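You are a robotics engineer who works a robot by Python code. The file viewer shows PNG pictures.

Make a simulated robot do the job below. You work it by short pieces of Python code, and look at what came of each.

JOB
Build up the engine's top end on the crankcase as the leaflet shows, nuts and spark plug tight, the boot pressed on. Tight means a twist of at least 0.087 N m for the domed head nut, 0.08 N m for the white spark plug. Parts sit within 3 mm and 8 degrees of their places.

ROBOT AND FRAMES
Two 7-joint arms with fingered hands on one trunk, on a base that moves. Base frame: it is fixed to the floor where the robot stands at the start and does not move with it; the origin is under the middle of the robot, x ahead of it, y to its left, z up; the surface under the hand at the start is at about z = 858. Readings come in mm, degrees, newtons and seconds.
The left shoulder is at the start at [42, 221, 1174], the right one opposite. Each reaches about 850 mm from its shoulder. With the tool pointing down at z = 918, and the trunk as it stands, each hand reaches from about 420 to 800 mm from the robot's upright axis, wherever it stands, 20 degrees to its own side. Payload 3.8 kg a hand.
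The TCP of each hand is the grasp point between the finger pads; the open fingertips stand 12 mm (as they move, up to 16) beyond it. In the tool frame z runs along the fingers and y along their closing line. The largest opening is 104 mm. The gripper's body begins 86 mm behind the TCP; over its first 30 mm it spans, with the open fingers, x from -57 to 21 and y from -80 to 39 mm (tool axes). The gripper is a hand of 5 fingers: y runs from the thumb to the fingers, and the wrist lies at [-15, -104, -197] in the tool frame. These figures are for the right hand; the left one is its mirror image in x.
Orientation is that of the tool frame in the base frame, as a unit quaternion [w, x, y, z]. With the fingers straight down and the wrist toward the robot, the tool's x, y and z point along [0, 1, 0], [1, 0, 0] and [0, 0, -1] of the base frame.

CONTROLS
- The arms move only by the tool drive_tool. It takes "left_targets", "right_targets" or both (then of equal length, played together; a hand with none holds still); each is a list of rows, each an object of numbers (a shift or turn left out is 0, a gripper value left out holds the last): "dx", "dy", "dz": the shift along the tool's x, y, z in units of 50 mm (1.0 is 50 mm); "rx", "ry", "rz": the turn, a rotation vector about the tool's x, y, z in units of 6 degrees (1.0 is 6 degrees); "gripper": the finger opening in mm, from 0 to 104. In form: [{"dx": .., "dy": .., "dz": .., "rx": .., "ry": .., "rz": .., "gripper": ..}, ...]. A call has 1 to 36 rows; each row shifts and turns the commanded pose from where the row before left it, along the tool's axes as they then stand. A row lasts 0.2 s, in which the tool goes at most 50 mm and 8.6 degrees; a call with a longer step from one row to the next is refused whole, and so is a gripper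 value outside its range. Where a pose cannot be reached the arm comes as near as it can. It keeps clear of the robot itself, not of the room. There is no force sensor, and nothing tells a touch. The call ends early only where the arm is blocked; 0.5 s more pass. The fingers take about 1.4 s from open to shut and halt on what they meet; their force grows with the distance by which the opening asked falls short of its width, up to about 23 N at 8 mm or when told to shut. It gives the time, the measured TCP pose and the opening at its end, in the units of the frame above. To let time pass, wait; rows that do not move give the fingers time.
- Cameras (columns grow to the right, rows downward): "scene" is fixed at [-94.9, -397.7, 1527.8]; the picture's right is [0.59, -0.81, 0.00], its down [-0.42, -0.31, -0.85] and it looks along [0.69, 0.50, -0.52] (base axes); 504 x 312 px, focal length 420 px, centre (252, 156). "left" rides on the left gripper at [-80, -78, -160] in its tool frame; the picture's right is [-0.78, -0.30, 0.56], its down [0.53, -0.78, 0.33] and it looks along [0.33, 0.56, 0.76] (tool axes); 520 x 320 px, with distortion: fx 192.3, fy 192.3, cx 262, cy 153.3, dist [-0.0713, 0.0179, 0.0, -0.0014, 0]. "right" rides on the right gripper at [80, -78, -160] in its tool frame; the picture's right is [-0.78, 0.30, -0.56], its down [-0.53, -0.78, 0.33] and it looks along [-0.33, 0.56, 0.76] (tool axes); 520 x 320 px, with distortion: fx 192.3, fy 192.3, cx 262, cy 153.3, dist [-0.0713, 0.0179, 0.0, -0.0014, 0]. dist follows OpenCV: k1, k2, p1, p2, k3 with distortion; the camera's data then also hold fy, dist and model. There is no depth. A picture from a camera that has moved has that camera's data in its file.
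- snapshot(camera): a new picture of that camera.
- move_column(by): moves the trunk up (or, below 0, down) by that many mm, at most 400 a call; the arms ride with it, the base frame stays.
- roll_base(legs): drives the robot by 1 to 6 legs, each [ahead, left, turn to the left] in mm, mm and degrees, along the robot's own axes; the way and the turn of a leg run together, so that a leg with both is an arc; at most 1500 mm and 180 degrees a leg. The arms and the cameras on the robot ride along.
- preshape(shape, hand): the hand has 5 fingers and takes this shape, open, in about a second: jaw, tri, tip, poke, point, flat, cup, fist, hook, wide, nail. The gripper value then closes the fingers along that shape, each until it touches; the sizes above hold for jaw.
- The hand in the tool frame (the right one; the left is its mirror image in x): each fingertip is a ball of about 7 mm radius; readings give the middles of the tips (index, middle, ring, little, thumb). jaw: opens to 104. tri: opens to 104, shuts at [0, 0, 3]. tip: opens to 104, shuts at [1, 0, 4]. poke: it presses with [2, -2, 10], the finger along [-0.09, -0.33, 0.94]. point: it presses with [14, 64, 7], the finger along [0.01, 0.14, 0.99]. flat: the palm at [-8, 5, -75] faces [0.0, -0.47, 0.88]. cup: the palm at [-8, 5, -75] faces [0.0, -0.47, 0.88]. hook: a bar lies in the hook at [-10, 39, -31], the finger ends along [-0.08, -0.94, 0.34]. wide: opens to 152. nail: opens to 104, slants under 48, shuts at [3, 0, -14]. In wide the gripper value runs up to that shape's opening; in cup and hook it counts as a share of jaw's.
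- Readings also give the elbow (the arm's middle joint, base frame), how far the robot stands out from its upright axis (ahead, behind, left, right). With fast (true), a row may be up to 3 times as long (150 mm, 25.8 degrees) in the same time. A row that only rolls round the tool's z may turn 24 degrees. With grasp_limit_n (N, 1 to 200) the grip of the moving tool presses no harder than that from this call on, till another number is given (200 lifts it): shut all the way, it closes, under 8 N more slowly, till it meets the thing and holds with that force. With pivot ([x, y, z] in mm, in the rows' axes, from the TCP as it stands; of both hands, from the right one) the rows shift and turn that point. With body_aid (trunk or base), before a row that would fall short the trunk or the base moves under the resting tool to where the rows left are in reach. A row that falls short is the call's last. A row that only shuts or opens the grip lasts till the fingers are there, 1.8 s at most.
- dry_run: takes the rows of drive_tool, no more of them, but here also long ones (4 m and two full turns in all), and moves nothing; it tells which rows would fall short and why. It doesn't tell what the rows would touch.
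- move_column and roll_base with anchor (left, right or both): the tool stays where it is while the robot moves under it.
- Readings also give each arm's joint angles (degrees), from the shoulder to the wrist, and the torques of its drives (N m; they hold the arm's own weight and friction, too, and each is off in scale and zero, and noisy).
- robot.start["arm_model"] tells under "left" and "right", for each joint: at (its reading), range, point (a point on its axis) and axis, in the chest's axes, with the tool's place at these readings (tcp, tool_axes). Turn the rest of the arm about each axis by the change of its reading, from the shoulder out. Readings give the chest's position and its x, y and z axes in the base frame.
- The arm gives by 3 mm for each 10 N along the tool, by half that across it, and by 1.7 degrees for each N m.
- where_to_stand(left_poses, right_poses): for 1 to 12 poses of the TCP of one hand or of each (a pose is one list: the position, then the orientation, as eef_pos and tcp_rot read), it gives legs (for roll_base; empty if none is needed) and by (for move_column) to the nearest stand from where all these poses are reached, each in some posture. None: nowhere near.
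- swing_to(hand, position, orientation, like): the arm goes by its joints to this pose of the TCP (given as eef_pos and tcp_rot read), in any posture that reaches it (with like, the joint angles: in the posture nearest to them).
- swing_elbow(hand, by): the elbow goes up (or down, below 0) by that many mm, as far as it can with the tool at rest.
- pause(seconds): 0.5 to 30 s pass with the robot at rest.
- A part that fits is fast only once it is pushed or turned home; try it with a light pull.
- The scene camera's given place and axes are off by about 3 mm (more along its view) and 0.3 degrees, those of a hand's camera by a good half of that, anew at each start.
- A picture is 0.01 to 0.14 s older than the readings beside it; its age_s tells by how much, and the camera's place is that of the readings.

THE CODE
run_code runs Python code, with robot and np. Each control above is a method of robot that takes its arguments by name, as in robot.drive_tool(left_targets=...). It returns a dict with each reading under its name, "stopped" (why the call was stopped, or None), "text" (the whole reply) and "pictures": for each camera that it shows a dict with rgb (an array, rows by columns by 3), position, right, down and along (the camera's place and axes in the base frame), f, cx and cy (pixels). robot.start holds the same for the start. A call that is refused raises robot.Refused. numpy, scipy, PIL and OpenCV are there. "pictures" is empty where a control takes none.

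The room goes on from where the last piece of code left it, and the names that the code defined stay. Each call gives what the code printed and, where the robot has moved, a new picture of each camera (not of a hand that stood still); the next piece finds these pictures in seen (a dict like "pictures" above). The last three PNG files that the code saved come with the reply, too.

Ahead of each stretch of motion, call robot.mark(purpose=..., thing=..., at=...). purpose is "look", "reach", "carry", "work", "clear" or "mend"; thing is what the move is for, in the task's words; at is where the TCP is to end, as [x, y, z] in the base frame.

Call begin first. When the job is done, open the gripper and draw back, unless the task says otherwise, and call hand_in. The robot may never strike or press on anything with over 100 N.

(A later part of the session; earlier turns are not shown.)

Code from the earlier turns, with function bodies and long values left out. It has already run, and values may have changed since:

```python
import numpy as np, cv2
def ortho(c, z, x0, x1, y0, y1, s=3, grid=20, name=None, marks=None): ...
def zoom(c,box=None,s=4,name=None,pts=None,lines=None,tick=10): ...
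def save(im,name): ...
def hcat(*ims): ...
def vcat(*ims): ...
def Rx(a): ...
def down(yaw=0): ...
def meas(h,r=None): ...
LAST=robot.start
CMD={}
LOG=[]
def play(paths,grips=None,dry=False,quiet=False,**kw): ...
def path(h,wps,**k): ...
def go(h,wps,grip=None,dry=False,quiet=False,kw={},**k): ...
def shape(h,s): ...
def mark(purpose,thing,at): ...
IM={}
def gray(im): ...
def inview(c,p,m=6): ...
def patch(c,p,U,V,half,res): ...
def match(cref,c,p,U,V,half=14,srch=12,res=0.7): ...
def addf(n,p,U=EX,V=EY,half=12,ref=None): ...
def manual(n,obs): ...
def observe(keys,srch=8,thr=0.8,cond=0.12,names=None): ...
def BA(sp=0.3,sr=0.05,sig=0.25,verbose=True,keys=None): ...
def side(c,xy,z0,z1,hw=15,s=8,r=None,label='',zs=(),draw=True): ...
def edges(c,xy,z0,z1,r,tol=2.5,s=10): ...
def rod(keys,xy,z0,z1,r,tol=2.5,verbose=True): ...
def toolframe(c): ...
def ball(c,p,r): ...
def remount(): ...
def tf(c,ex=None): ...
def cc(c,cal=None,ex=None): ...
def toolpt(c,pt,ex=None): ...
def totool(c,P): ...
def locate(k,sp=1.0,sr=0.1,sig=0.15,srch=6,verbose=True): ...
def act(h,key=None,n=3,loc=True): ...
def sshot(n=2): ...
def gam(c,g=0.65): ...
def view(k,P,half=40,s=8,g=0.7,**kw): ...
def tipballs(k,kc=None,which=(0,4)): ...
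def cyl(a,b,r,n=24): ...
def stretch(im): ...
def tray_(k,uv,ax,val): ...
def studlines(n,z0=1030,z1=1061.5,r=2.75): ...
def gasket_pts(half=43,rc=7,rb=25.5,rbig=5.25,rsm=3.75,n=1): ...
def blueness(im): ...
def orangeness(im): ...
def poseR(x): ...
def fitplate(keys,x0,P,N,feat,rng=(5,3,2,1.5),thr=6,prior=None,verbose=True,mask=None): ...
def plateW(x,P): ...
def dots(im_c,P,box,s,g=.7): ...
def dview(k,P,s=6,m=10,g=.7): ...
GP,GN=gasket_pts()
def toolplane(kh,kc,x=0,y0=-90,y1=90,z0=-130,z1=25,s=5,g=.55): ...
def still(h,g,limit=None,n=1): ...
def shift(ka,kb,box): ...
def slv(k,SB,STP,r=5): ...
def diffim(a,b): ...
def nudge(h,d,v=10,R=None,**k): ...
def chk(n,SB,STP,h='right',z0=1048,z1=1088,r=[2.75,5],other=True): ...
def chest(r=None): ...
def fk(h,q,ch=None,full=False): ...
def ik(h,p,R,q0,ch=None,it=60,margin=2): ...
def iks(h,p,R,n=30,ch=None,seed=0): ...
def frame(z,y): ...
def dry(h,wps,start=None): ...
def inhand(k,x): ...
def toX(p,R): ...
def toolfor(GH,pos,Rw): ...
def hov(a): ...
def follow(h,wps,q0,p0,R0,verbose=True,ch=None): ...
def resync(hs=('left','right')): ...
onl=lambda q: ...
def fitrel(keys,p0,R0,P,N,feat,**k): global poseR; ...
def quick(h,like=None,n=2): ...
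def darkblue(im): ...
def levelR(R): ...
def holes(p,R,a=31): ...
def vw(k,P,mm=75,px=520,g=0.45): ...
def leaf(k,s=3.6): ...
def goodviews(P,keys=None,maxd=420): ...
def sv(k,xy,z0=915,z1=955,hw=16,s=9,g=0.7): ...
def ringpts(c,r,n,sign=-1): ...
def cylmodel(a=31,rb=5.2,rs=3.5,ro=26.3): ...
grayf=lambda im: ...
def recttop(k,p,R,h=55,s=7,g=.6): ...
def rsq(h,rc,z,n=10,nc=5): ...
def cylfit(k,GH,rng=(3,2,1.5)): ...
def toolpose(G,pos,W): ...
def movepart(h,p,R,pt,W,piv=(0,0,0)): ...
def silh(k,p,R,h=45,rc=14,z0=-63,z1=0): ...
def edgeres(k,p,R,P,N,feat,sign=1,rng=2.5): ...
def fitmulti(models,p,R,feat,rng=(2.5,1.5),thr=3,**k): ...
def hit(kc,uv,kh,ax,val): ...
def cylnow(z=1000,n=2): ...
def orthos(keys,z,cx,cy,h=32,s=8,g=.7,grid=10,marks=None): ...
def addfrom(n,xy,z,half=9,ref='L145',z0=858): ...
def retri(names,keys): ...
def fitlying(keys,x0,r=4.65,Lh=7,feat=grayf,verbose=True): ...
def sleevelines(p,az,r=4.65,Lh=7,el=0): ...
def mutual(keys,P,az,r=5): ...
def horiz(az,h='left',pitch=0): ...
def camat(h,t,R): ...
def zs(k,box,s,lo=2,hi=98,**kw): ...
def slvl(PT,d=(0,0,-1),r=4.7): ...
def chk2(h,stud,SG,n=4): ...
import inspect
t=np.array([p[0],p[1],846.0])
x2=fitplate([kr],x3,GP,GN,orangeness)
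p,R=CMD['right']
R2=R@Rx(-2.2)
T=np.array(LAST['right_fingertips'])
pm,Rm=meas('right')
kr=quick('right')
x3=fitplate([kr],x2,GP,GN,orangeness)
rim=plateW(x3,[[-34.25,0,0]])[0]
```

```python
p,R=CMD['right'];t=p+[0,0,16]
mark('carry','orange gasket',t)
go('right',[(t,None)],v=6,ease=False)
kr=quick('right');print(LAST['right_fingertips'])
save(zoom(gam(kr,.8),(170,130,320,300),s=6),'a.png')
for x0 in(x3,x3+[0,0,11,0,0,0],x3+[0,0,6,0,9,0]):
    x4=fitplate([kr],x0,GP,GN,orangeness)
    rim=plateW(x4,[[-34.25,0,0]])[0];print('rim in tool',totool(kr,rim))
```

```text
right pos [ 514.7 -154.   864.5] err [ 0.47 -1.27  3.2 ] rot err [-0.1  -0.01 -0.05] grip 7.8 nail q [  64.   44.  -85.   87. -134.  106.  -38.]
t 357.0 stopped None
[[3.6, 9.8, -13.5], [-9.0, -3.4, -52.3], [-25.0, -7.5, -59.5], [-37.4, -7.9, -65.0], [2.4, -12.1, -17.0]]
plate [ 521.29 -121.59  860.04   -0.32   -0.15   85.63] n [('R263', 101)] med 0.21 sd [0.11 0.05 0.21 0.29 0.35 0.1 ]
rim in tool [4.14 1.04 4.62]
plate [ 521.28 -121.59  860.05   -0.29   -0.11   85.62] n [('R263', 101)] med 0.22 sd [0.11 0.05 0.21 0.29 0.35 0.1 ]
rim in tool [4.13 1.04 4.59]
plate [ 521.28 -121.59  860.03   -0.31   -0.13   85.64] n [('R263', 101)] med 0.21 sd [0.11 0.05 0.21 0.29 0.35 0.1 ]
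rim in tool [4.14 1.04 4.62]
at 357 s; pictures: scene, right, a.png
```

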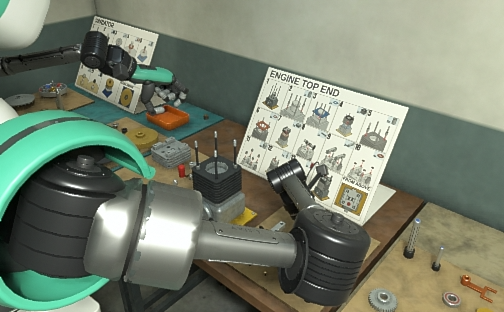

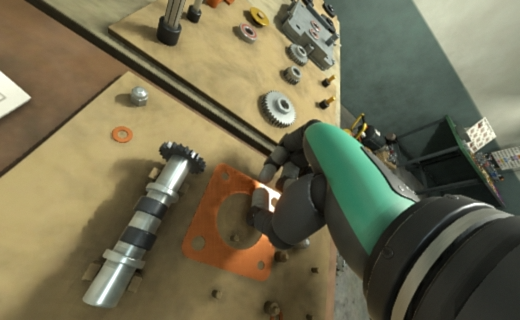

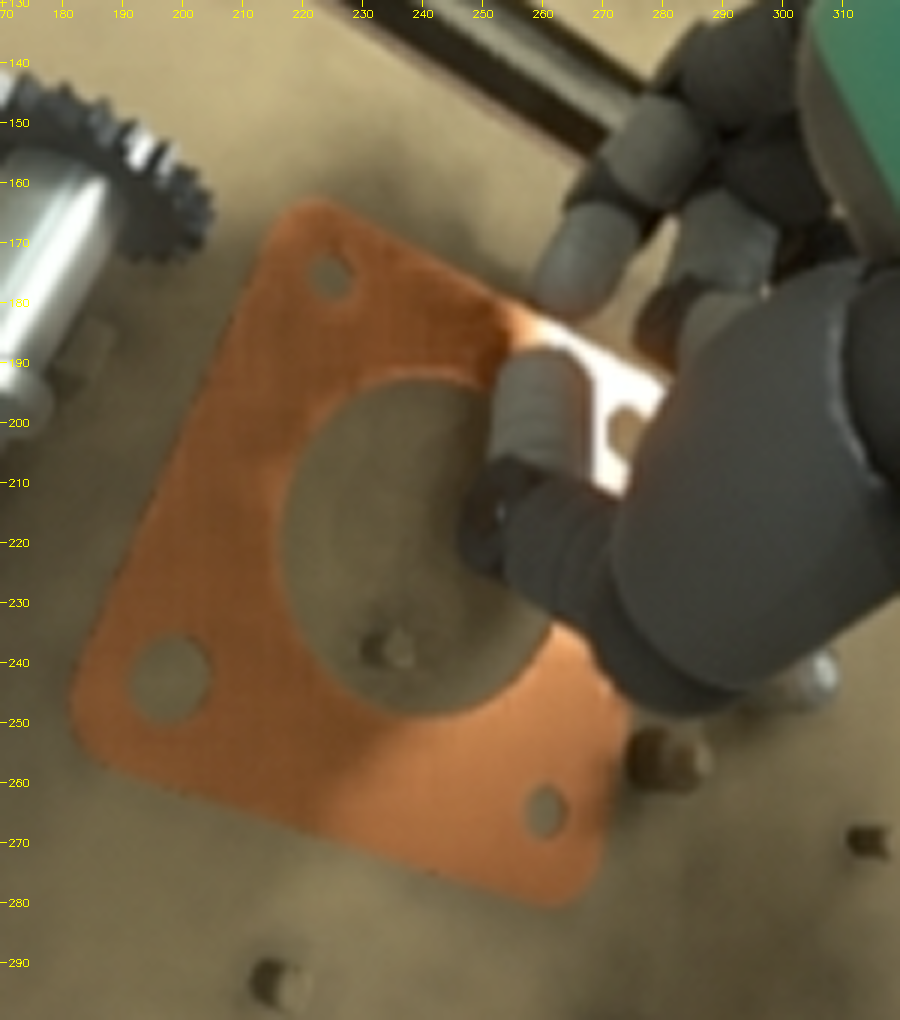

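```python
seenk=set()
for i,r in enumerate(LOG):
    for h in('left','right'):
        if h+'_fingertips' not in r: continue
        key=(h,r.get(h+'_shape'),round(r[h+'_gripper_width']/2))
        if key in seenk: continue
        seenk.add(key)
        T=np.array(r[h+'_fingertips'])
        if r.get(h+'_shape') in('jaw','nail','tri'): print(i,'t%.0f'%r['time_s'],h[0],r[h+'_shape'],r[h+'_gripper_width'],T[0],T[1],T[2] if r[h+'_shape']=='jaw' else '',T[4])
print(LAST['text'][:1800])
```

```text
0 t1 l jaw 103.9 [-6.3 58.2  3.2] [11.3 58.6  3.9] [27.9 59.6  0.6] [  0.2 -58.8   2.5]
19 t34 l nail 98.1 [ 0.4 58.1  1.9] [  9.2  -3.1 -42.2]  [  0.2 -58.8   2.5]
20 t36 r tri 95.2 [ 6.8 55.1  3.3] [-9.7 51.7  4.8]  [  0.4 -55.6   2.8]
21 t39 l nail 19.5 [ -3.1  17.6 -14. ] [  8.4  -4.2 -46.7]  [ -2.1 -17.7 -15.5]
21 t39 r tri 24.8 [ 9.  19.5  3.2] [-8.9 19.3  3.8]  [  0.1 -19.6   2.7]
22 t40 r tri 19.1 [ 8.5 17.4  3.9] [-9.9 15.1  3.7]  [ -0.3 -14.    2. ]
23 t42 r tri 1.4 [8.8 9.1 4.1] [-9.   7.1  3.4]  [-0.5 -7.2  2.4]
24 t43 r tri 0.0 [8.8 9.1 4.1] [-9.3  5.4  2.8]  [-0.5 -7.2  2.4]
31 t56 r tri 15.5 [ 9.2 15.9  4.7] [-9.3 16.2  4.2]  [ -0.2 -16.8   3.6]
41 t72 l tri 94.3 [-7.1 54.4  4.7] [ 9.4 52.   4.3]  [ -1.4 -58.    2. ]
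42 t75 l tri 95.3 [-9.8 58.1  3.4] [ 8.3 58.   4.4]  [ -0.2 -58.9   1.9]
45 t88 l tri 78.6 [-9.1 48.9  4.6] [10.  47.4  4.8]  [ -0.2 -47.6   3.1]
46 t90 l tri 76.4 [-8.3 48.6  4.3] [ 9.  43.7  4.1]  [  0.7 -45.7   2.6]
53 t128 r tri 99.1 [ 8.3 56.9  4.4] [-8.1 57.7  3.5]  [ -0.4 -57.7   2.1]
55 t130 r tri 97.9 [ 8.7 58.6  3.1] [-8.  57.9  4.4]  [  0.4 -59.7   0.6]
57 t138 r tri 86.9 [ 8.6 49.2  3.8] [-8.  44.7  4.4]  [  0.4 -54.9   3.4]
61 t142 r tri 90.4 [ 9.5 52.4  4.2] [-8.6 47.6  2.7]  [  0.  -54.8   3.3]
62 t143 r tri 84.7 [ 9.  52.2  4.7] [-9.  37.2  4.1]  [  0.2 -51.9   3.9]
63 t144 r tri 82.2 [ 8.6 49.   3.6] [-8.7 35.6  3.9]  [ -0.1 -48.8   4.1]
64 t146 l tri 97.8 [-10.1  58.8   3.3] [ 8.3 58.6  3.8]  [ -0.3 -58.9   1.1]
66 t149 r tri 79.4 [ 7.9 48.2  4.9] [-8.6 33.2  4.6]  [ -0.1 -48.8   4.1]
67 t155 r tri 68.7 [ 9.5 45.8  4.3] [-8.9 31.3  4. ]  [ -0.9 -47.3   3.6]
68 t163 r tri 70.6 [ 9.5 45.8  4.3] [-8.6 30.   2.6]  [ -0.3 -48.2   2.9]
69 t167 l tri 88.5 [-8.8 52.1  4.3] [ 7.6 44.9  4.2]  [ -0.6 -54.5   2.8]
69 t167 r tri 71.1 [ 7.9 46.3  4. ] [-8.6 30.   2.6]  [ -1.5 -48.2   2.2]
70 t168 l tri 81.5 [-9.2 48.5  3.8] [ 8.1 38.7  3.8]  [ -0.9 -50.3   3.7]
70 t168 r tri 64.0 [ 7.9 42.9  3.4] [-9.5 27.   3.2]  [  0.4 -41.4   2.5]
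71 t169 r tri 55.8 [ 7.2 39.   4.1] [-8.6 23.2  3.4]  [  0.6 -39.3   2.7]
72 t170 l tri 80.6 [-8.7 46.2  4.5] [ 8.1 37.9  3.5]  [ -0.6 -50.3   2.8]
72 t170 r tri 103.9 [ 8.8 59.1  2.7] [-9.1 58.8  3.6]  [  0.  -60.    1.9]
74 t173 r jaw 103.9 [ 5.4 59.5  2.8] [-10.8  59.3   4.8] [-27.9  49.7   1.6] [  0.  -60.    1.9]
77 t177 r jaw 88.4 [ 5.7 56.5  3.7] [-11.7  42.9   3.5] [-26.8  46.5   0.3] [ -0.1 -53.2   3.1]
81 t180 l tri 99.8 [-8.7 59.2  3.5] [ 8.4 58.1  4. ]  [ -0.8 -58.4   2.1]
82 t186 r jaw 80.5 [ 4.9 50.7  4.2] [-11.7  40.    3.6] [-26.6  46.3  -0.1] [ -0.2 -47.4   3.9]
83 t187 r jaw 77.0 [ 7.4 49.9  4.4] [-11.7  40.    3.6] [-26.6  46.3  -0.1] [  0.1 -46.2   3. ]
84 t188 r jaw 78.7 [ 7.4 49.9  4.4] [-11.7  40.    3.6] [-26.6  46.3  -0.1] [  0.6 -46.1   3.3]
87 t196 r jaw 98.9 [ 5.7 58.3  2.9] [-12.1  58.4   3.4] [-26.8  60.4   1.2] [  1.5 -60.7   2.6]
88 t196 l jaw 102.6 [-6.4 58.9  2.2] [11.1 58.5  3.6] [28.  52.8  3. ] [ -0.8 -58.4   2.1]
91 t203 l jaw 85.4 [-5.3 47.9  3.1] [11.8 48.7  3.6] [26.8 47.7  0.2] [  0.2 -50.6   2.4]
92 t203 l jaw 84.4 [-5.3 47.9  3.1] [11.1 48.4  3.9] [26.8 47.7  0.2] [ -1.1 -50.    3. ]
102 t224 l jaw 97.1 [-5.5 58.   2.6] [11.1 59.2  3.3] [27.3 60.  -0.6] [ -0.5 -59.8   1.2]
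103 t234 l jaw 97.0 [-5.5 58.   2.6] [11.1 59.2  3.3] [27.3 60.  -0.6] [ -0.5 -59.8   1.2]
104 t236 l jaw 63.7 [-6.2 39.2  3.4] [11.1 40.4  4.4] [27.1 40.2 -0.1] [ -0.4 -39.8   3.1]
114 t250 l jaw 80.8 [-6.8 47.6  4. ] [10.2 48.6  4. ] [26.6 50.7  1. ] [ -0.8 -49.6   3.5]
115 t251 l jaw 81.2 [-6.8 47.6  4. ] [10.2 48.6  4. ] [26.6 50.7  1. ] [  0.  -48.2   3.4]
124 t263 l nail 103.9 [ 0.2 58.2  2.3] [  8.8  -3.5 -41.8]  [  0.4 -60.2   1. ]
125 t265 l nail 25.0 [ -1.7  18.9 -13.3] [  9.2  -3.7 -48.4]  [ -1.8 -19.8 -14.3]
126 t267 l nail 25.8 [ -1.8  20.5 -14. ] [  8.9  -4.1 -46.9]  [ -3.4 -20.5 -14.9]
128 t269 l nail 7.2 [ -4.5   8.9 -14.3] [  8.9  -4.1 -46.9]  [ -2.1 -13.8 -14.9]
129 t269 l nail 0.0 [ -4.8   4.9 -14.1] [  7.5  -4.2 -48.9]  [ -3.   -9.9 -14.7]
130 t270 l nail 22.8 [ -3.7  18.9 -14. ] [  8.7  -4.2 -47.1]  [ -2.9 -19.2 -14.2]
135 t275 l nail 11.4 [ -3.2  11.2 -14.4] [  8.8  -4.4 -51. ]  [ -2.9 -13.9 -14.9]
139 t280 l nail 9.1 [ -2.9   9.8 -13.2] [  7.8  -3.6 -52.4]  [ -2.3 -12.9 -14.8]
145 t287 l nail 5.0 [ -3.5   7.6 -14.1] [  8.4  -3.8 -53.7]  [ -1.7 -11.8 -14.8]
146 t288 l nail 5.1 [ -3.5   7.6 -14.1] [  7.8  -4.3 -54.3]  [ -2.7 -12.9 -14.8]
154 t300 l nail 28.8 [ -2.1  22.3 -14.2] [  9.   -4.2 -47.4]  [ -2.1 -22.1 -14.4]
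168 t320 r nail 96.9 [ 0.9 57.1  3.2] [ -9.   -3.3 -44.1]  [ -0.1 -60.5   0.8]
169 t325 r nail 24.7 [  3.2  19.2 -13.9] [ -9.5  -4.3 -47. ]  [  1.8 -19.5 -14.4]
172 t328 r nail 15.5 [  3.1  13.2 -14.1] [ -9.5  -4.3 -47. ]  [  2.4 -15.2 -15.4]
173 t328 r nail 7.6 [  4.1   8.2 -15. ] [ -9.1  -4.2 -48.7]  [  1.6 -12.6 -16.6]
174 t329 r nail 6.4 [  3.7   9.  -14.4] [ -9.2  -3.2 -53.1]  [  2.8 -12.3 -15.4]
175 t330 r nail 3.9 [  4.2   7.9 -13.5] [ -9.1  -3.7 -55.4]  [  2.6 -11.3 -14.8]
181 t342 r nail 27.5 [  2.2  21.4 -13. ] [ -9.5  -4.2 -46.9]  [  2.3 -22.  -14.7]
183 t348 r nail 18.4 [  3.   16.3 -13.8] [ -9.5  -4.2 -46.9]  [  2.6 -16.5 -14.8]
184 t349 r nail 19.3 [  3.1  16.6 -13.7] [ -9.5  -4.2 -46.9]  [  2.6 -16.5 -14.8]
186 t351 r nail 0.1 [  3.7   4.8 -14. ] [ -7.4  -4.3 -50.6]  [  2.3  -6.7 -14.5]
187 t354 r nail 21.8 [  2.2  16.4 -13.4] [ -8.7  -4.  -47.5]  [  2.4 -18.1 -14.4]
189 t355 r nail 14.8 [  3.1  13.9 -13.3] [ -9.   -4.5 -47.4]  [  2.3 -15.5 -14.8]
time_s: 357.0
left_eef_pos: [545.3, 313.5, 1086.0]
left_tcp_rot: [0.092, 0.834, 0.541, 0.058]
left_gripper_width: 24.1
left_shape: nail
left_fingertips: [[-1.6, 19.4, -13.1], [8.2, -4.0, -46.7], [24.2, -6.6, -54.9], [37.2, -9.3, -62.8], [-1.8, -19.6, -14.4]]
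left_joint angles: [64.2, 63.9, -59.2, 122.6, 55.4, -58.4, 36.2]
left_joint torques: [10.47, 3.34, 7.9, 1.79, -0.51, 0.77, 0.13]
left_elbow: [207.6, 635.8, 1197.1]
right_eef_pos: [514.7, -154.0, 864.5]
right_tcp_rot: [0.02, 0.998, -0.061, -0.001]
right_gripper_width: 7.8
right_shape: nail
right_fingertips: [[3.6, 9.8, -13.5], [-9.0, -3.4, -52.3], [-25.0, -7.5, -59.5], [-37.4, -7.9, -65.0], [2.4, -12.1, -17.0]]
right_joint angles: [64.2, 44.2, -84.6, 87.4, -134.0, 106.2, -38.3]
right_joint torques: [13.84, 2.85, 7.23, 1.63, -0.52, 0.7, 0.02]
right_elbow: [270.2, -243.8, 1153.7]
right joints allow a turn about the tool's z of: [230.0, -120.0]
trunk travel left (down, up): [-330.0, 126.0]
robot x, y, heading: [47.3, 161.6, -0.1]
stands out: [549.0, 365.0, 546.0, 473.0]
chest position: [28.4, 161.9, 1259.3]
chest axes: [[0.9991, -0.0024, -0.0433], [0.0024, 1.0, 0.0], [0.0433, -0.0001, 0.9991]]
at 357 s; pictures: none, as the robot has not moved
```

```python
box=(232,145,302,245)
ims=[zoom(gam(k,.6),box,s=7,lines=tipballs(k)) for k in('R260','R261','R262','R263')]
save(vcat(hcat(*ims[:2]),hcat(*ims[2:])),'a.png')
for k,uvs in {'R260':[(250,226),(279,158)],'R261':[(251,222),(279,160)],'R262':[(251,219),(279,160)]}.items():
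    print(k,[hit(k,uv,k,0,3.0) for uv in uvs])
```

```text
R260 [array([  3.  , -40.41, -16.95]), array([  3.  ,  26.4 , -28.34])]
R261 [array([  3.  , -36.92, -16.33]), array([  3.  ,  23.54, -29.48])]
R262 [array([  3.  , -34.16, -14.57]), array([  3.  ,  23.54, -29.48])]
at 357 s; pictures: a.png
```

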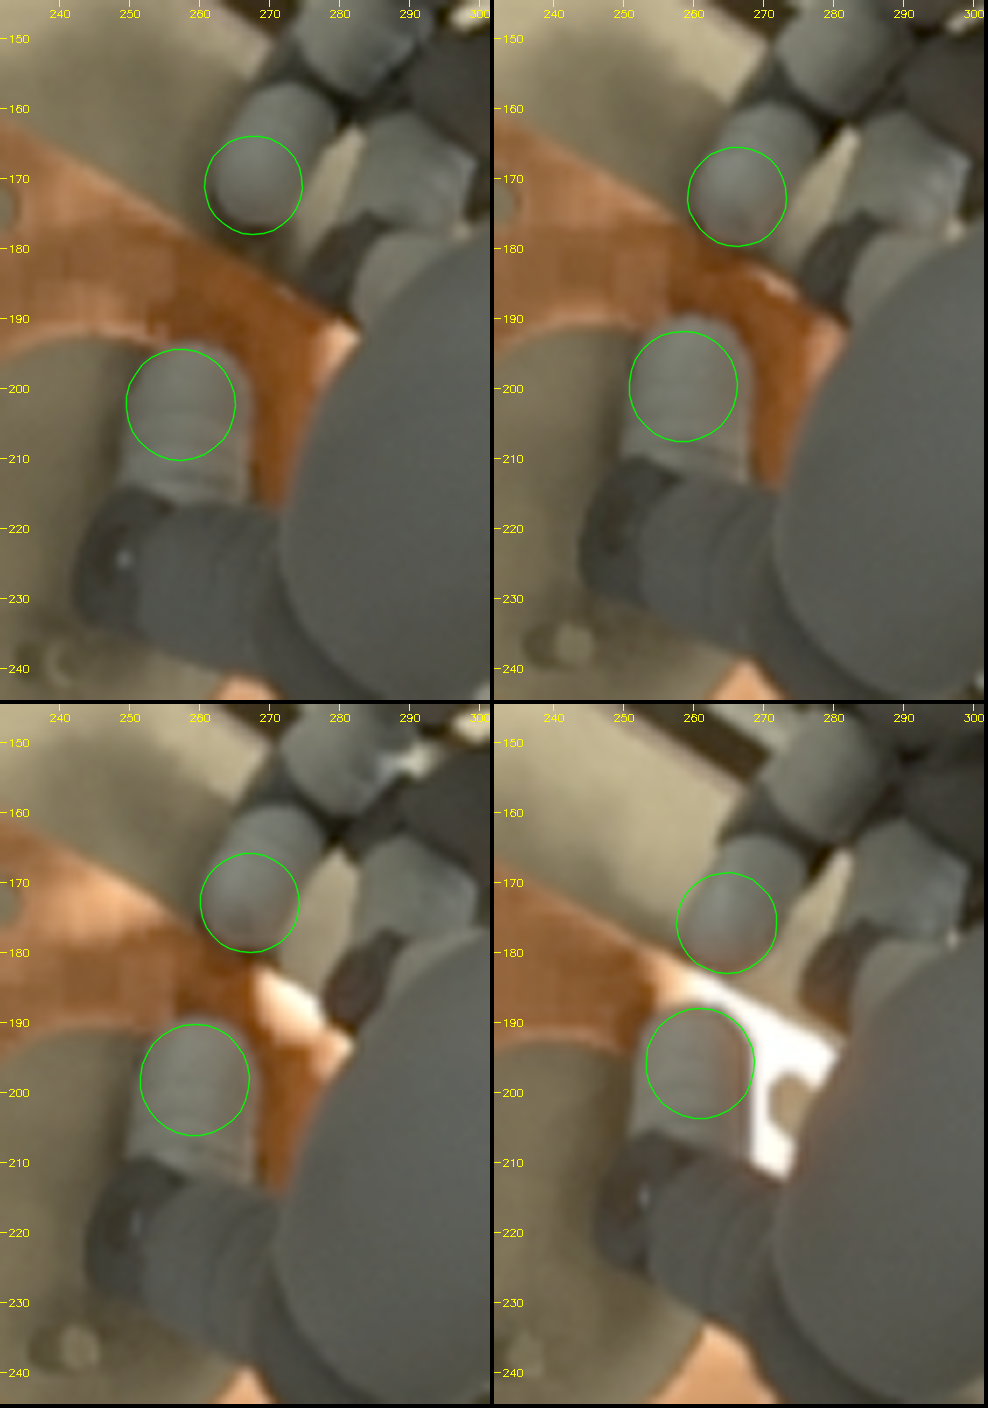

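```python
for i in list(range(126,156))+list(range(169,len(LOG))):
    r=LOG[i];h='left' if i<160 else 'right'
    if h+'_fingertips' not in r: continue
    T=np.array(r[h+'_fingertips']);print(i,'t%.1f'%r['time_s'],h[0],np.array(r[h+'_eef_pos']),r[h+'_gripper_width'],T[0],T[4],'d %.1f'%np.linalg.norm(T[0]-T[4]))
print([k for k in IM if k[0] in 'LR' and int(k[1:]) >215] if all(k[1:].isdigit() for k in IM if k[0] in 'LR') else list(IM)[-50:])
```

```text
126 t266.6 l [504.  252.2 846.6] 25.8 [ -1.8  20.5 -14. ] [ -3.4 -20.5 -14.9] d 41.0
127 t267.4 l [502.6 251.2 842.8] 25.8 [ -1.8  20.5 -14. ] [ -3.4 -20.5 -14.9] d 41.0
128 t268.7 l [502.5 251.  843.3] 7.2 [ -4.5   8.9 -14.3] [ -2.1 -13.8 -14.9] d 22.8
129 t269.4 l [502.5 251.2 842.9] 0.0 [ -4.8   4.9 -14.1] [ -3.   -9.9 -14.7] d 14.9
130 t270.4 l [502.4 251.3 845.9] 22.8 [ -3.7  18.9 -14. ] [ -2.9 -19.2 -14.2] d 38.1
131 t271.5 l [508.9 257.2 844. ] 23.1 [ -3.7  18.9 -14. ] [ -2.9 -19.2 -14.2] d 38.1
132 t272.2 l [509.3 256.9 843.5] 21.8 [ -2.8  18.8 -13.4] [ -2.9 -19.2 -14.2] d 38.0
133 t272.9 l [507.9 258.2 846.4] 21.6 [ -2.3  17.2 -12.3] [ -2.9 -19.2 -14.2] d 36.5
134 t273.8 l [508.4 258.6 846.2] 22.2 [ -2.6  17.4 -14.4] [ -2.9 -19.2 -14.2] d 36.6
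135 t275.1 l [509.  259.1 845.6] 11.4 [ -3.2  11.2 -14.4] [ -2.9 -13.9 -14.9] d 25.1
136 t275.5 l [509.  259.  845.6] 11.3 [ -3.2  11.2 -14.4] [ -2.6 -13.1 -15.5] d 24.3
137 t275.8 l [509.  259.  845.6] 11.2 [ -3.2  11.2 -14.4] [ -2.6 -13.1 -15.5] d 24.3
138 t277.1 l [508.2 260.  866.7] 7.8 [ -3.    9.9 -13.6] [ -2.3 -12.9 -14.8] d 22.8
139 t279.7 l [508.2 401.  857.9] 9.1 [ -2.9   9.8 -13.2] [ -2.3 -12.9 -14.8] d 22.8
140 t280.3 l [510.1 401.9 857.2] 8.4 [ -3.5  10.5 -13.2] [ -2.3 -12.9 -14.8] d 23.5
141 t281.8 l [508.9 401.9 856.5] 24.2 [ -2.1  19.  -14.7] [ -2.5 -20.2 -15.5] d 39.2
142 t284.7 l [507.1 402.1 857. ] 24.6 [ -2.1  19.  -14.7] [ -2.1 -19.8 -14.9] d 38.8
143 t285.6 l [506.8 401.3 851.9] 24.7 [ -2.1  19.  -14.7] [ -2.1 -19.8 -14.9] d 38.8
144 t286.7 l [507.  401.8 852.3] 7.9 [ -4.4   9.2 -14.1] [ -3.2 -12.9 -14.9] d 22.1
145 t287.4 l [506.9 401.5 852.3] 5.0 [ -3.5   7.6 -14.1] [ -1.7 -11.8 -14.8] d 19.5
146 t287.8 l [506.8 401.5 852.3] 5.1 [ -3.5   7.6 -14.1] [ -2.7 -12.9 -14.8] d 20.5
147 t288.8 l [506.5 402.4 875.5] 4.6 [ -3.5   7.6 -14.1] [ -2.7 -12.9 -14.8] d 20.5
148 t289.5 l [506.8 402.6 875.1] 4.6 [ -3.5   7.6 -14.1] [ -2.7 -12.9 -14.8] d 20.5
149 t293.9 l [ 502.9  181.6 1077.2] 4.6 [ -3.5   7.6 -14.1] [ -3.  -11.6 -15.1] d 19.2
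150 t294.7 l [ 503.3  182.3 1071.2] 4.6 [ -3.5   7.6 -14.1] [ -3.  -11.6 -15.1] d 19.2
151 t296.0 l [ 502.7  181.5 1065.9] 4.6 [ -3.5   7.6 -14.1] [ -3.  -11.6 -15.1] d 19.2
152 t297.0 l [ 502.1  181.5 1061.3] 4.6 [ -3.5   7.6 -14.1] [ -3.  -11.6 -15.1] d 19.2
153 t297.8 l [ 502.5  180.8 1053.2] 3.2 [ -3.9   7.9 -12.7] [ -2.7 -12.6 -14.9] d 20.7
154 t299.5 l [ 501.2  182.  1052.7] 28.8 [ -2.1  22.3 -14.2] [ -2.1 -22.1 -14.4] d 44.4
155 t303.8 l [502.4 334.1 864.9] 0.0 [ -4.2   2.5 -14.6] [ -1.9  -8.2 -14.9] d 10.9
169 t324.8 r [504.8 387.  880. ] 24.7 [  3.2  19.2 -13.9] [  1.8 -19.5 -14.4] d 38.7
170 t326.1 r [504.3 390.3 855.1] 24.7 [  3.2  19.2 -13.9] [  1.8 -19.5 -14.4] d 38.7
171 t326.8 r [504.7 391.7 850.5] 25.0 [  3.2  19.2 -13.9] [  1.8 -19.5 -14.4] d 38.7
172 t327.5 r [504.6 392.  850.8] 15.5 [  3.1  13.2 -14.1] [  2.4 -15.2 -15.4] d 28.4
173 t328.3 r [504.4 391.7 850.1] 7.6 [  4.1   8.2 -15. ] [  1.6 -12.6 -16.6] d 21.0
174 t328.7 r [504.2 391.8 850.6] 6.4 [  3.7   9.  -14.4] [  2.8 -12.3 -15.4] d 21.3
175 t329.8 r [503.3 390.7 873.9] 3.9 [  4.2   7.9 -13.5] [  2.6 -11.3 -14.8] d 19.3
176 t335.7 r [ 555.7  129.5 1074.9] 3.2 [  4.2   7.9 -13.5] [  2.6 -11.3 -14.8] d 19.3
177 t336.7 r [ 559.2  132.2 1070.9] 3.2 [  4.2   7.9 -13.5] [  2.6 -11.3 -14.8] d 19.3
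178 t337.3 r [ 559.2  131.9 1068.1] 3.2 [  4.2   7.9 -13.5] [  2.6 -11.3 -14.8] d 19.3
179 t338.6 r [ 561.1  132.4 1061.7] 3.1 [  4.2   7.9 -13.5] [  2.6 -11.3 -14.8] d 19.3
180 t340.1 r [ 560.1  133.3 1051.6] 3.0 [  4.2   7.9 -13.5] [  3.4 -12.4 -14.7] d 20.4
181 t341.7 r [ 560.3  133.2 1051.2] 27.5 [  2.2  21.4 -13. ] [  2.3 -22.  -14.7] d 43.4
182 t347.0 r [ 514.  -158.   873.2] 24.8 [  1.8  19.3 -13.5] [  1.6 -20.  -15.5] d 39.4
183 t348.4 r [ 513.5 -154.   857.2] 18.4 [  3.   16.3 -13.8] [  2.6 -16.5 -14.8] d 32.8
184 t349.1 r [ 511.7 -156.9  851.4] 19.3 [  3.1  16.6 -13.7] [  2.6 -16.5 -14.8] d 33.1
185 t350.4 r [ 514.  -156.1  851.3] 4.0 [  4.4   7.8 -14.1] [  1.8 -10.3 -14.9] d 18.3
186 t351.3 r [ 513.1 -155.9  860. ] 0.1 [  3.7   4.8 -14. ] [  2.3  -6.7 -14.5] d 11.6
187 t353.6 r [ 512.4 -155.9  850.7] 21.8 [  2.2  16.4 -13.4] [  2.4 -18.1 -14.4] d 34.5
188 t354.3 r [ 513.4 -153.4  850.5] 20.9 [  3.9  18.3 -13.2] [  1.8 -17.5 -14.6] d 35.9
189 t355.0 r [ 513.6 -154.4  851.1] 14.8 [  3.1  13.9 -13.3] [  2.3 -15.5 -14.8] d 29.4
190 t355.9 r [ 513.  -154.6  850.5] 14.4 [  2.3  13.8 -13.9] [  3.  -14.7 -16.7] d 28.6
191 t357.0 r [ 514.7 -154.   864.5] 7.8 [  3.6   9.8 -13.5] [  2.4 -12.1 -17. ] d 22.2
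['L216', 'L217', 'L218', 'L219', 'R220', 'L222', 'R223', 'L224', 'R225', 'L226', 'R227', 'L228', 'R229', 'R230', 'L232', 'L233', 'L234', 'L235', 'L236', 'L237', 'L238', 'R239', 'R240', 'R241', 'L242', 'R243', 'R245', 'L246', 'R247', 'L248', 'R249', 'L250', 'R251', 'L252', 'L253', 'R255', 'R256', 'R257', 'R258', 'R259', 'R260', 'R261', 'R262', 'R263']
at 357 s; pictures: none, as the robot has not moved
```

```python
p,R=CMD['right'];R0_=down(85.6-180)@Rx(-0.5)
p1=p+R@np.array([1.3,1.3,0]);t=np.array([p1[0],p1[1],844.8])
mark('mend','orange gasket',t)
ps=path('right',[(np.array([p1[0],p1[1],858]),R0_)],nmin=2,ease=False)+[(np.array([p1[0],p1[1],z]),R0_) for z in(853,849,846.5,844.8)]
play({'right':ps},{'right':[22]})
kr=quick('right');x2=fitplate([kr],x4,GP,GN,orangeness)
rim=plateW(x2,[[-34.25,0,0]])[0];print('rim in tool',totool(kr,rim))
print(LAST['right_fingertips'])
save(zoom(gam(kr,.6),(232,145,302,245),s=8,lines=tipballs(kr)),'a.png')
```

```text
right pos [ 515.3 -156.4  850.5] err [-0.06 -2.22  5.7 ] rot err [-0.43 -0.23 -0.07] grip 22.6 nail q [  63.   45.  -85.   87. -135.  102.  -40.]
t 358.8 stopped None
plate [ 521.24 -121.69  859.42   -0.6    -0.45   85.63] n [('R264', 108)] med 0.22 sd [0.1  0.04 0.19 0.24 0.25 0.09]
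rim in tool [ 3.35 -0.7  -8.63]
[[3.1, 17.8, -13.8], [-8.5, -3.1, -47.5], [-24.8, -7.4, -55.1], [-37.6, -8.5, -62.3], [1.8, -18.1, -15.3]]
at 359 s; pictures: scene, right, a.png
```

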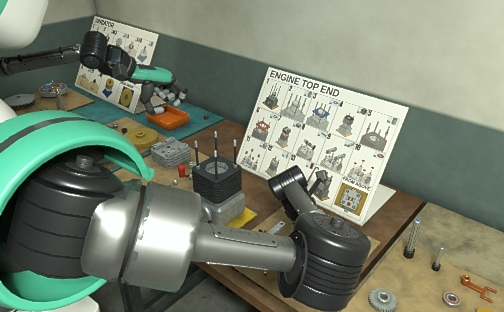

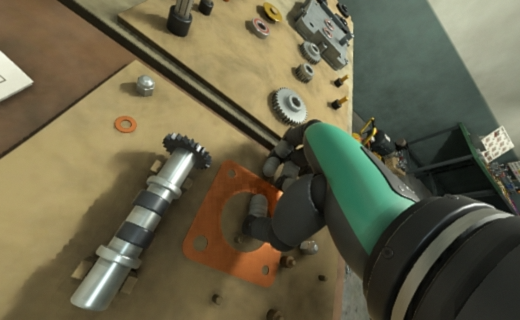

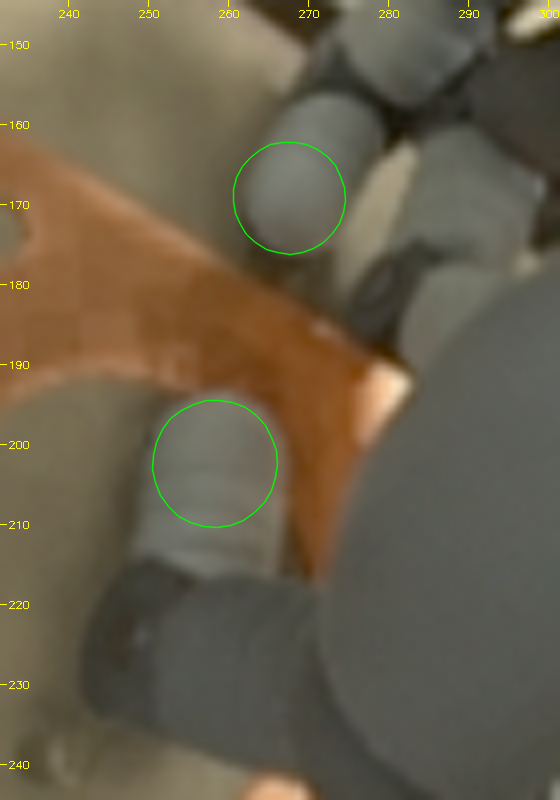

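```python
def look(x0,box=(232,145,302,245),s=7):
    k=quick('right');x=fitplate([k],x0,GP,GN,orangeness)
    print(k,'rim in tool',totool(k,plateW(x,[[-34.25,0,0]])[0]),'far',totool(k,plateW(x,[[34.25,0,0]])[0]))
    return k,x,zoom(gam(k,.6),box,s=s,lines=tipballs(k))
still('right',0,5,1);k1,xa,i1=look(x2)
still('right',0,10,1);k2,xb,i2=look(xa)
save(hcat(i1,i2),'a.png')
```

```text
right pos [ 514.  -156.8  850.9] err [-1.36 -2.62  6.1 ] rot err [-0.43 -0.35  0.04] grip 15.3 nail q [  63.   45.  -85.   87. -135.  102.  -40.]
t 359.5 stopped None
   tips [2.8, 13.0, -13.9] [-8.5, -3.1, -47.5] [2.2, -14.6, -15.2]
plate [ 519.36 -122.29  859.64   -0.26   -0.28   85.69] n [('R265', 108)] med 0.20 sd [0.1  0.04 0.19 0.23 0.24 0.08]
R265 rim in tool [ 2.83 -0.46 -8.55] far [  2.55 -68.95  -9.83]
right pos [ 513.7 -156.5  850.5] err [-1.66 -2.32  5.7 ] rot err [-0.43 -0.23 -0.07] grip 14.2 nail q [  63.   45.  -85.   87. -135.  102.  -40.]
t 360.2 stopped None
   tips [2.6, 12.8, -14.9] [-9.2, -3.3, -51.6] [2.4, -14.4, -16.6]
plate [ 519.23 -122.21  859.37   -0.3    -0.23   85.71] n [('R266', 108)] med 0.22 sd [0.1  0.04 0.19 0.25 0.28 0.09]
R266 rim in tool [ 3.02 -0.25 -8.71] far [  2.74 -68.74  -9.93]
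at 360 s; pictures: scene, right, a.png
```

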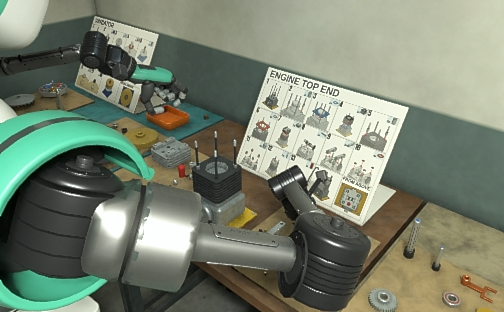

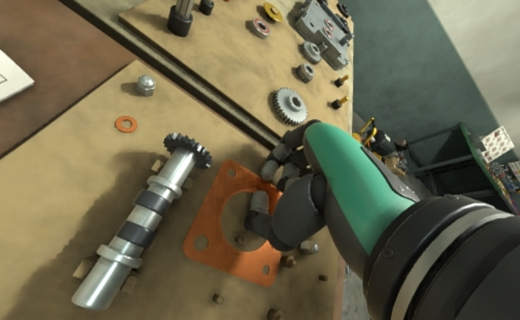

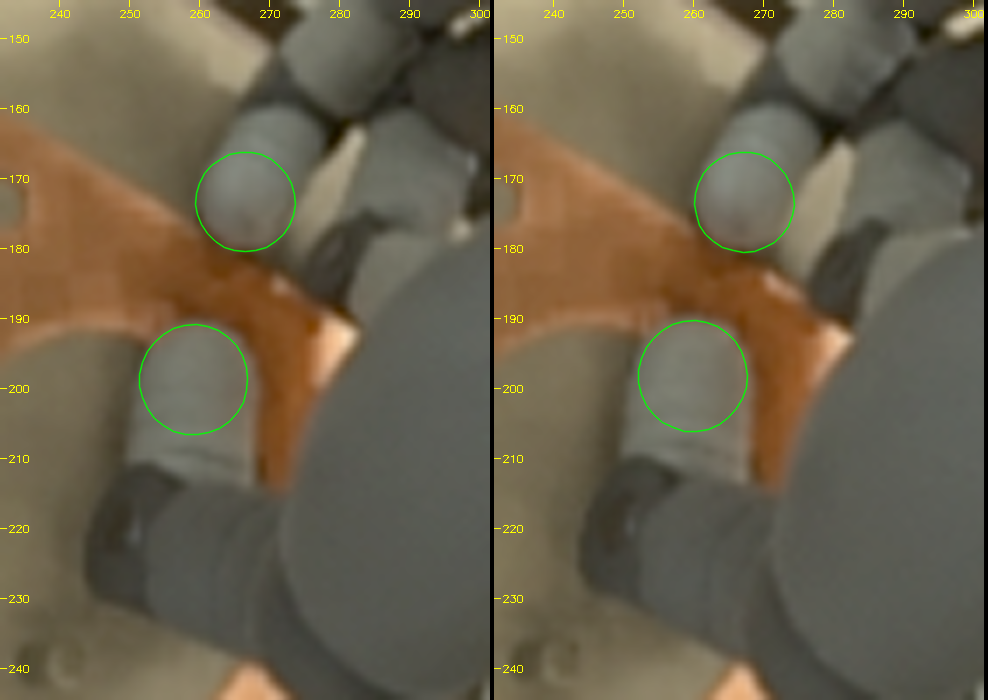

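```python
ims=[]
for k,P in(('L246',(556,130,1090)),('L250',(560,132,1078)),('R225',(503,182,1090)),('R227',(503,182,1085))):
    ims.append(view(k,P,half=42,s=6,g=.6))
save(vcat(hcat(*ims[:2]),hcat(*ims[2:])),'a.png')
save(hcat(ortho(gam('R255'),858,400,680,-230,50,s=3),ortho(gam('R223'),858,400,680,-230,50,s=3)),'b.png')
save(hcat(zoom(gam('R263',.6),(200,220,330,320),s=6),zoom(gam('R263',.6),(100,80,160,150),s=10)),'c.png')
```

```text
at 360 s; pictures: a.png, b.png, c.png
```

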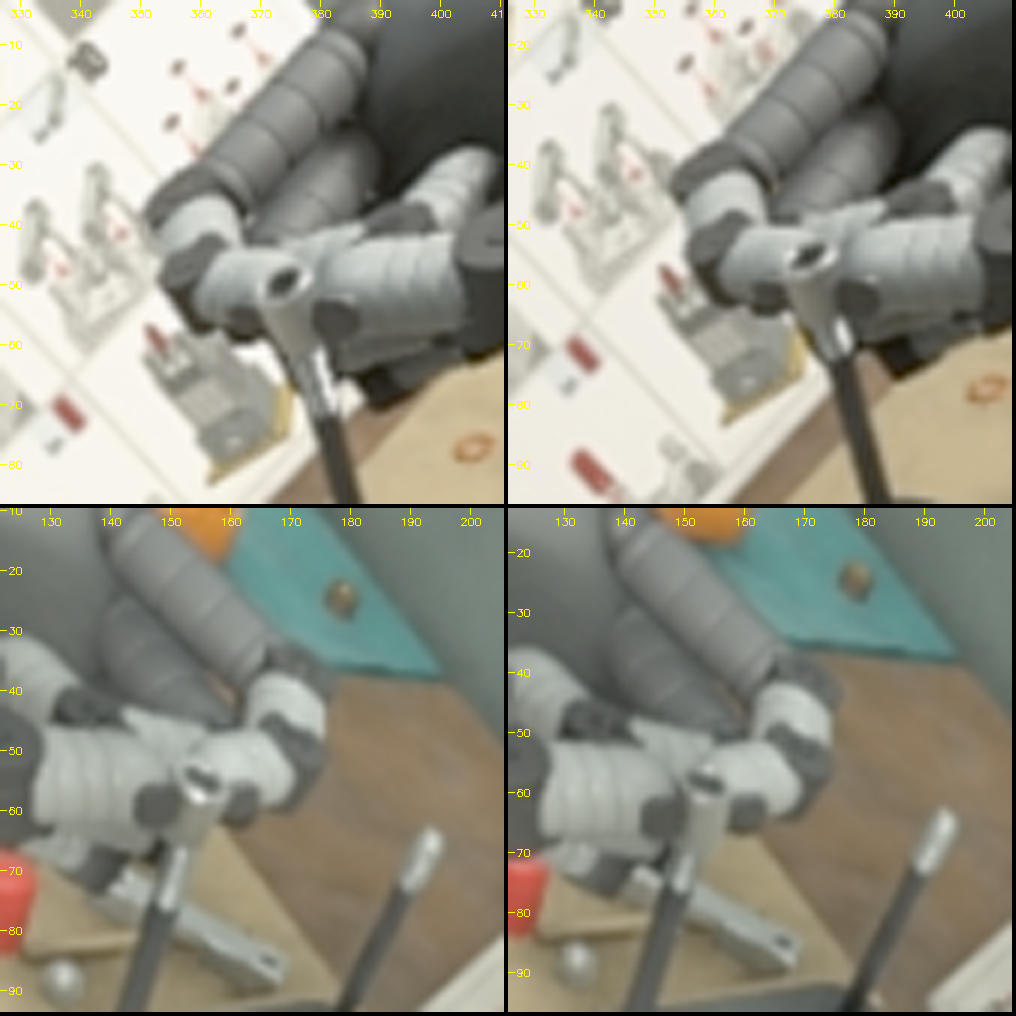

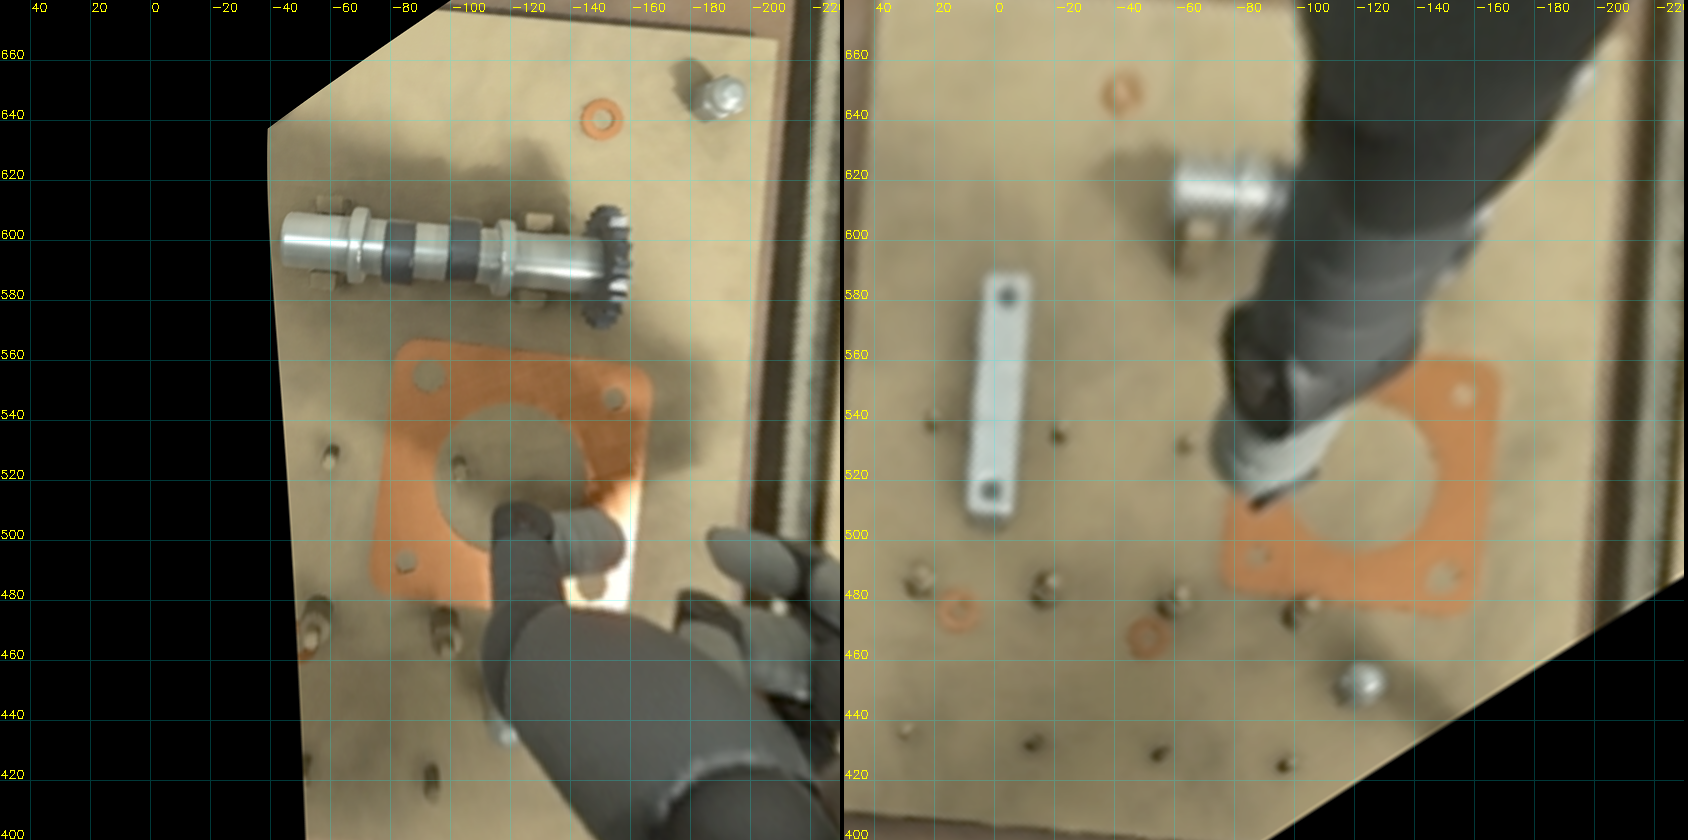

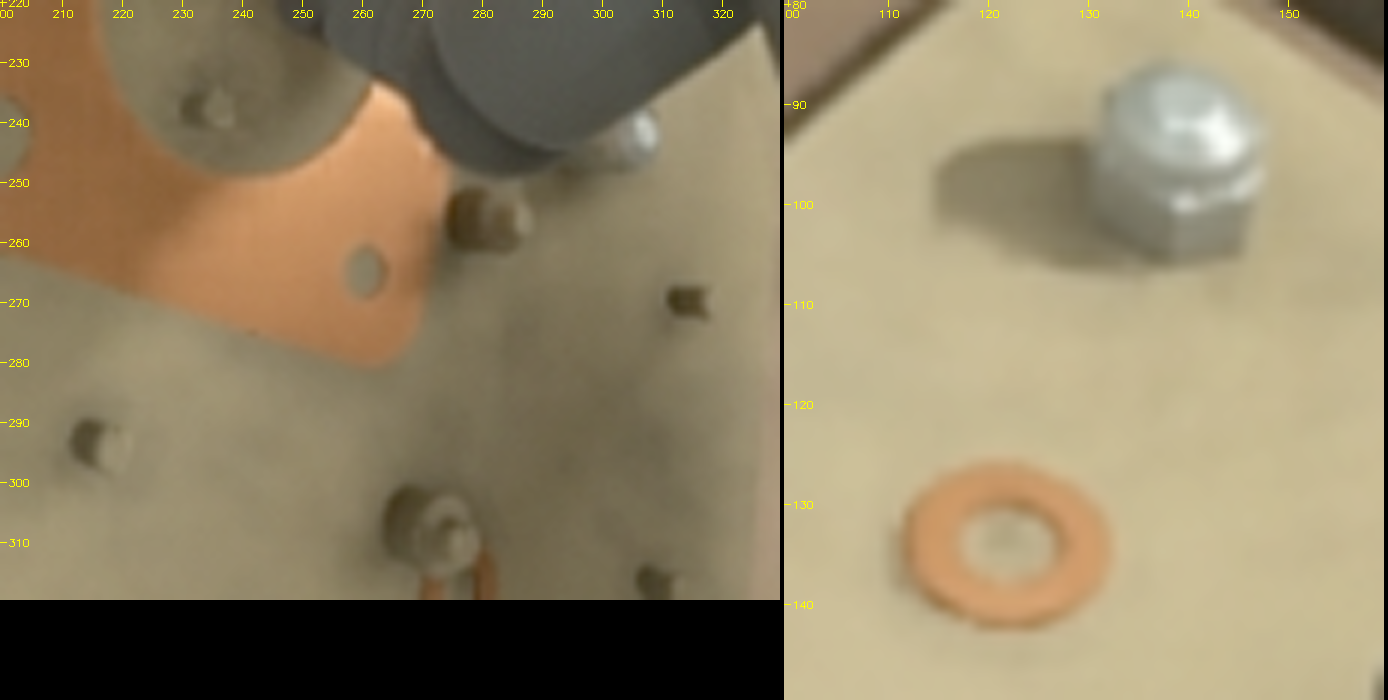

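```python
p,R=CMD['right'];mark('carry','orange gasket',p+[0,0,6])
go('right',[(p+[0,0,6],None)],v=3,ease=False,kw=dict(grasp_limit_n=6));print(LAST['right_fingertips'][0],LAST['right_fingertips'][4])
k1,xa,i1=look(xb);save(i1,'a.png')
```

```text
right pos [ 514.8 -157.4  853.6] err [-0.56 -3.22  2.8 ] rot err [-0.42 -0.   -0.07] grip 12.3 nail q [  64.   45.  -85.   88. -135.  103.  -40.]
t 361.1 stopped None
[3.0, 13.2, -13.7] [3.5, -14.9, -15.0]
plate [ 520.61 -122.64  860.86   -0.58    0.62   85.62] n [('R267', 107)] med 0.20 sd [0.09 0.04 0.19 0.23 0.25 0.08]
R267 rim in tool [ 3.17 -0.75 -7.63] far [  2.96 -69.25  -7.86]
at 361 s; pictures: scene, a.png
```

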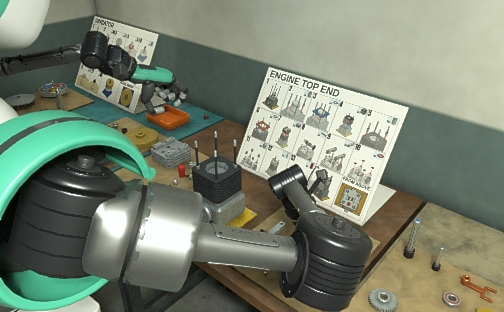

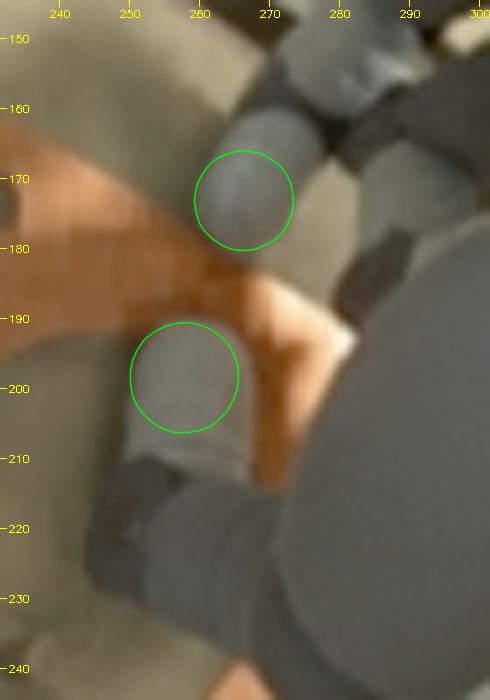

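```python
p,R=CMD['right'];t=p+[0,0,4.5];R2=R@Rx(-1.0)
mark('carry','orange gasket',t)
go('right',[(t,R2)],v=6,ease=False,kw=dict(grasp_limit_n=8));print(LAST['right_fingertips'][0],LAST['right_fingertips'][4])
k1,xb,i1=look(xa+[0,0,3,0,0,0],box=(170,140,310,300),s=6);save(i1,'a.png')
```

```text
right pos [ 514.4 -156.8  856.6] err [-0.96 -2.62  1.3 ] rot err [-0.11 -0.06 -0.18] grip 9.8 nail q [  64.   45.  -85.   88. -135.  104.  -40.]
t 361.8 stopped None
[2.2, 12.5, -13.3] [1.7, -14.7, -14.3]
plate [ 520.13 -121.42  862.61    2.33    1.17   85.71] n [('R268', 107)] med 0.26 sd [0.1  0.04 0.21 0.28 0.29 0.08]
R268 rim in tool [ 3.11 -1.29 -6.74] far [  2.56 -69.79  -7.34]
at 362 s; pictures: scene, right, a.png
```

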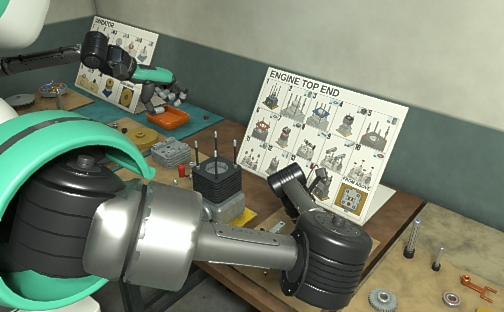

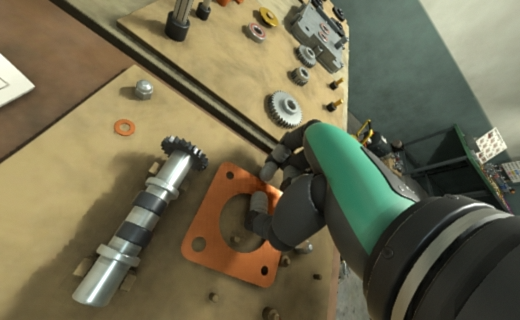

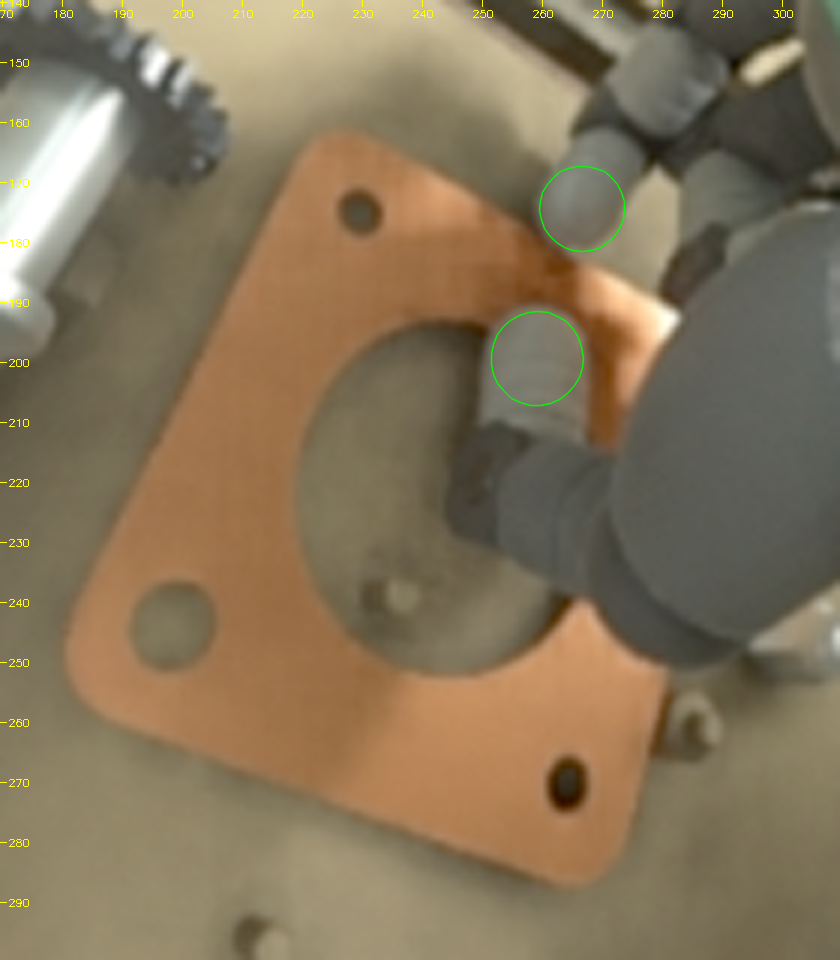

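```python
PG={'A':(526.6,-104.3),'B':(475,-95),'C':(529,-61),'D':(479,-54)}
rows=[]
for k in('R255','R263','R259','R223'):
    rows.append(hcat(*[side(gam(k,.6),xy,850,885,hw=14,s=8) for xy in PG.values()]))
save(vcat(*rows),'a.png')
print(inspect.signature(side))
for k in('R255','R263','R259','R223'): print(k,cc(k)['position'],IM[k].get('ex'))
```

```text
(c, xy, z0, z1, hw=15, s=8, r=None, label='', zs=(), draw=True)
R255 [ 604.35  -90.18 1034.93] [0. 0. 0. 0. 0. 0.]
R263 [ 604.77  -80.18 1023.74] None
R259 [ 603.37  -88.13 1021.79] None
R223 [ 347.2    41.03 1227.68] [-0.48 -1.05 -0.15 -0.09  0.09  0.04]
at 362 s; pictures: a.png
```

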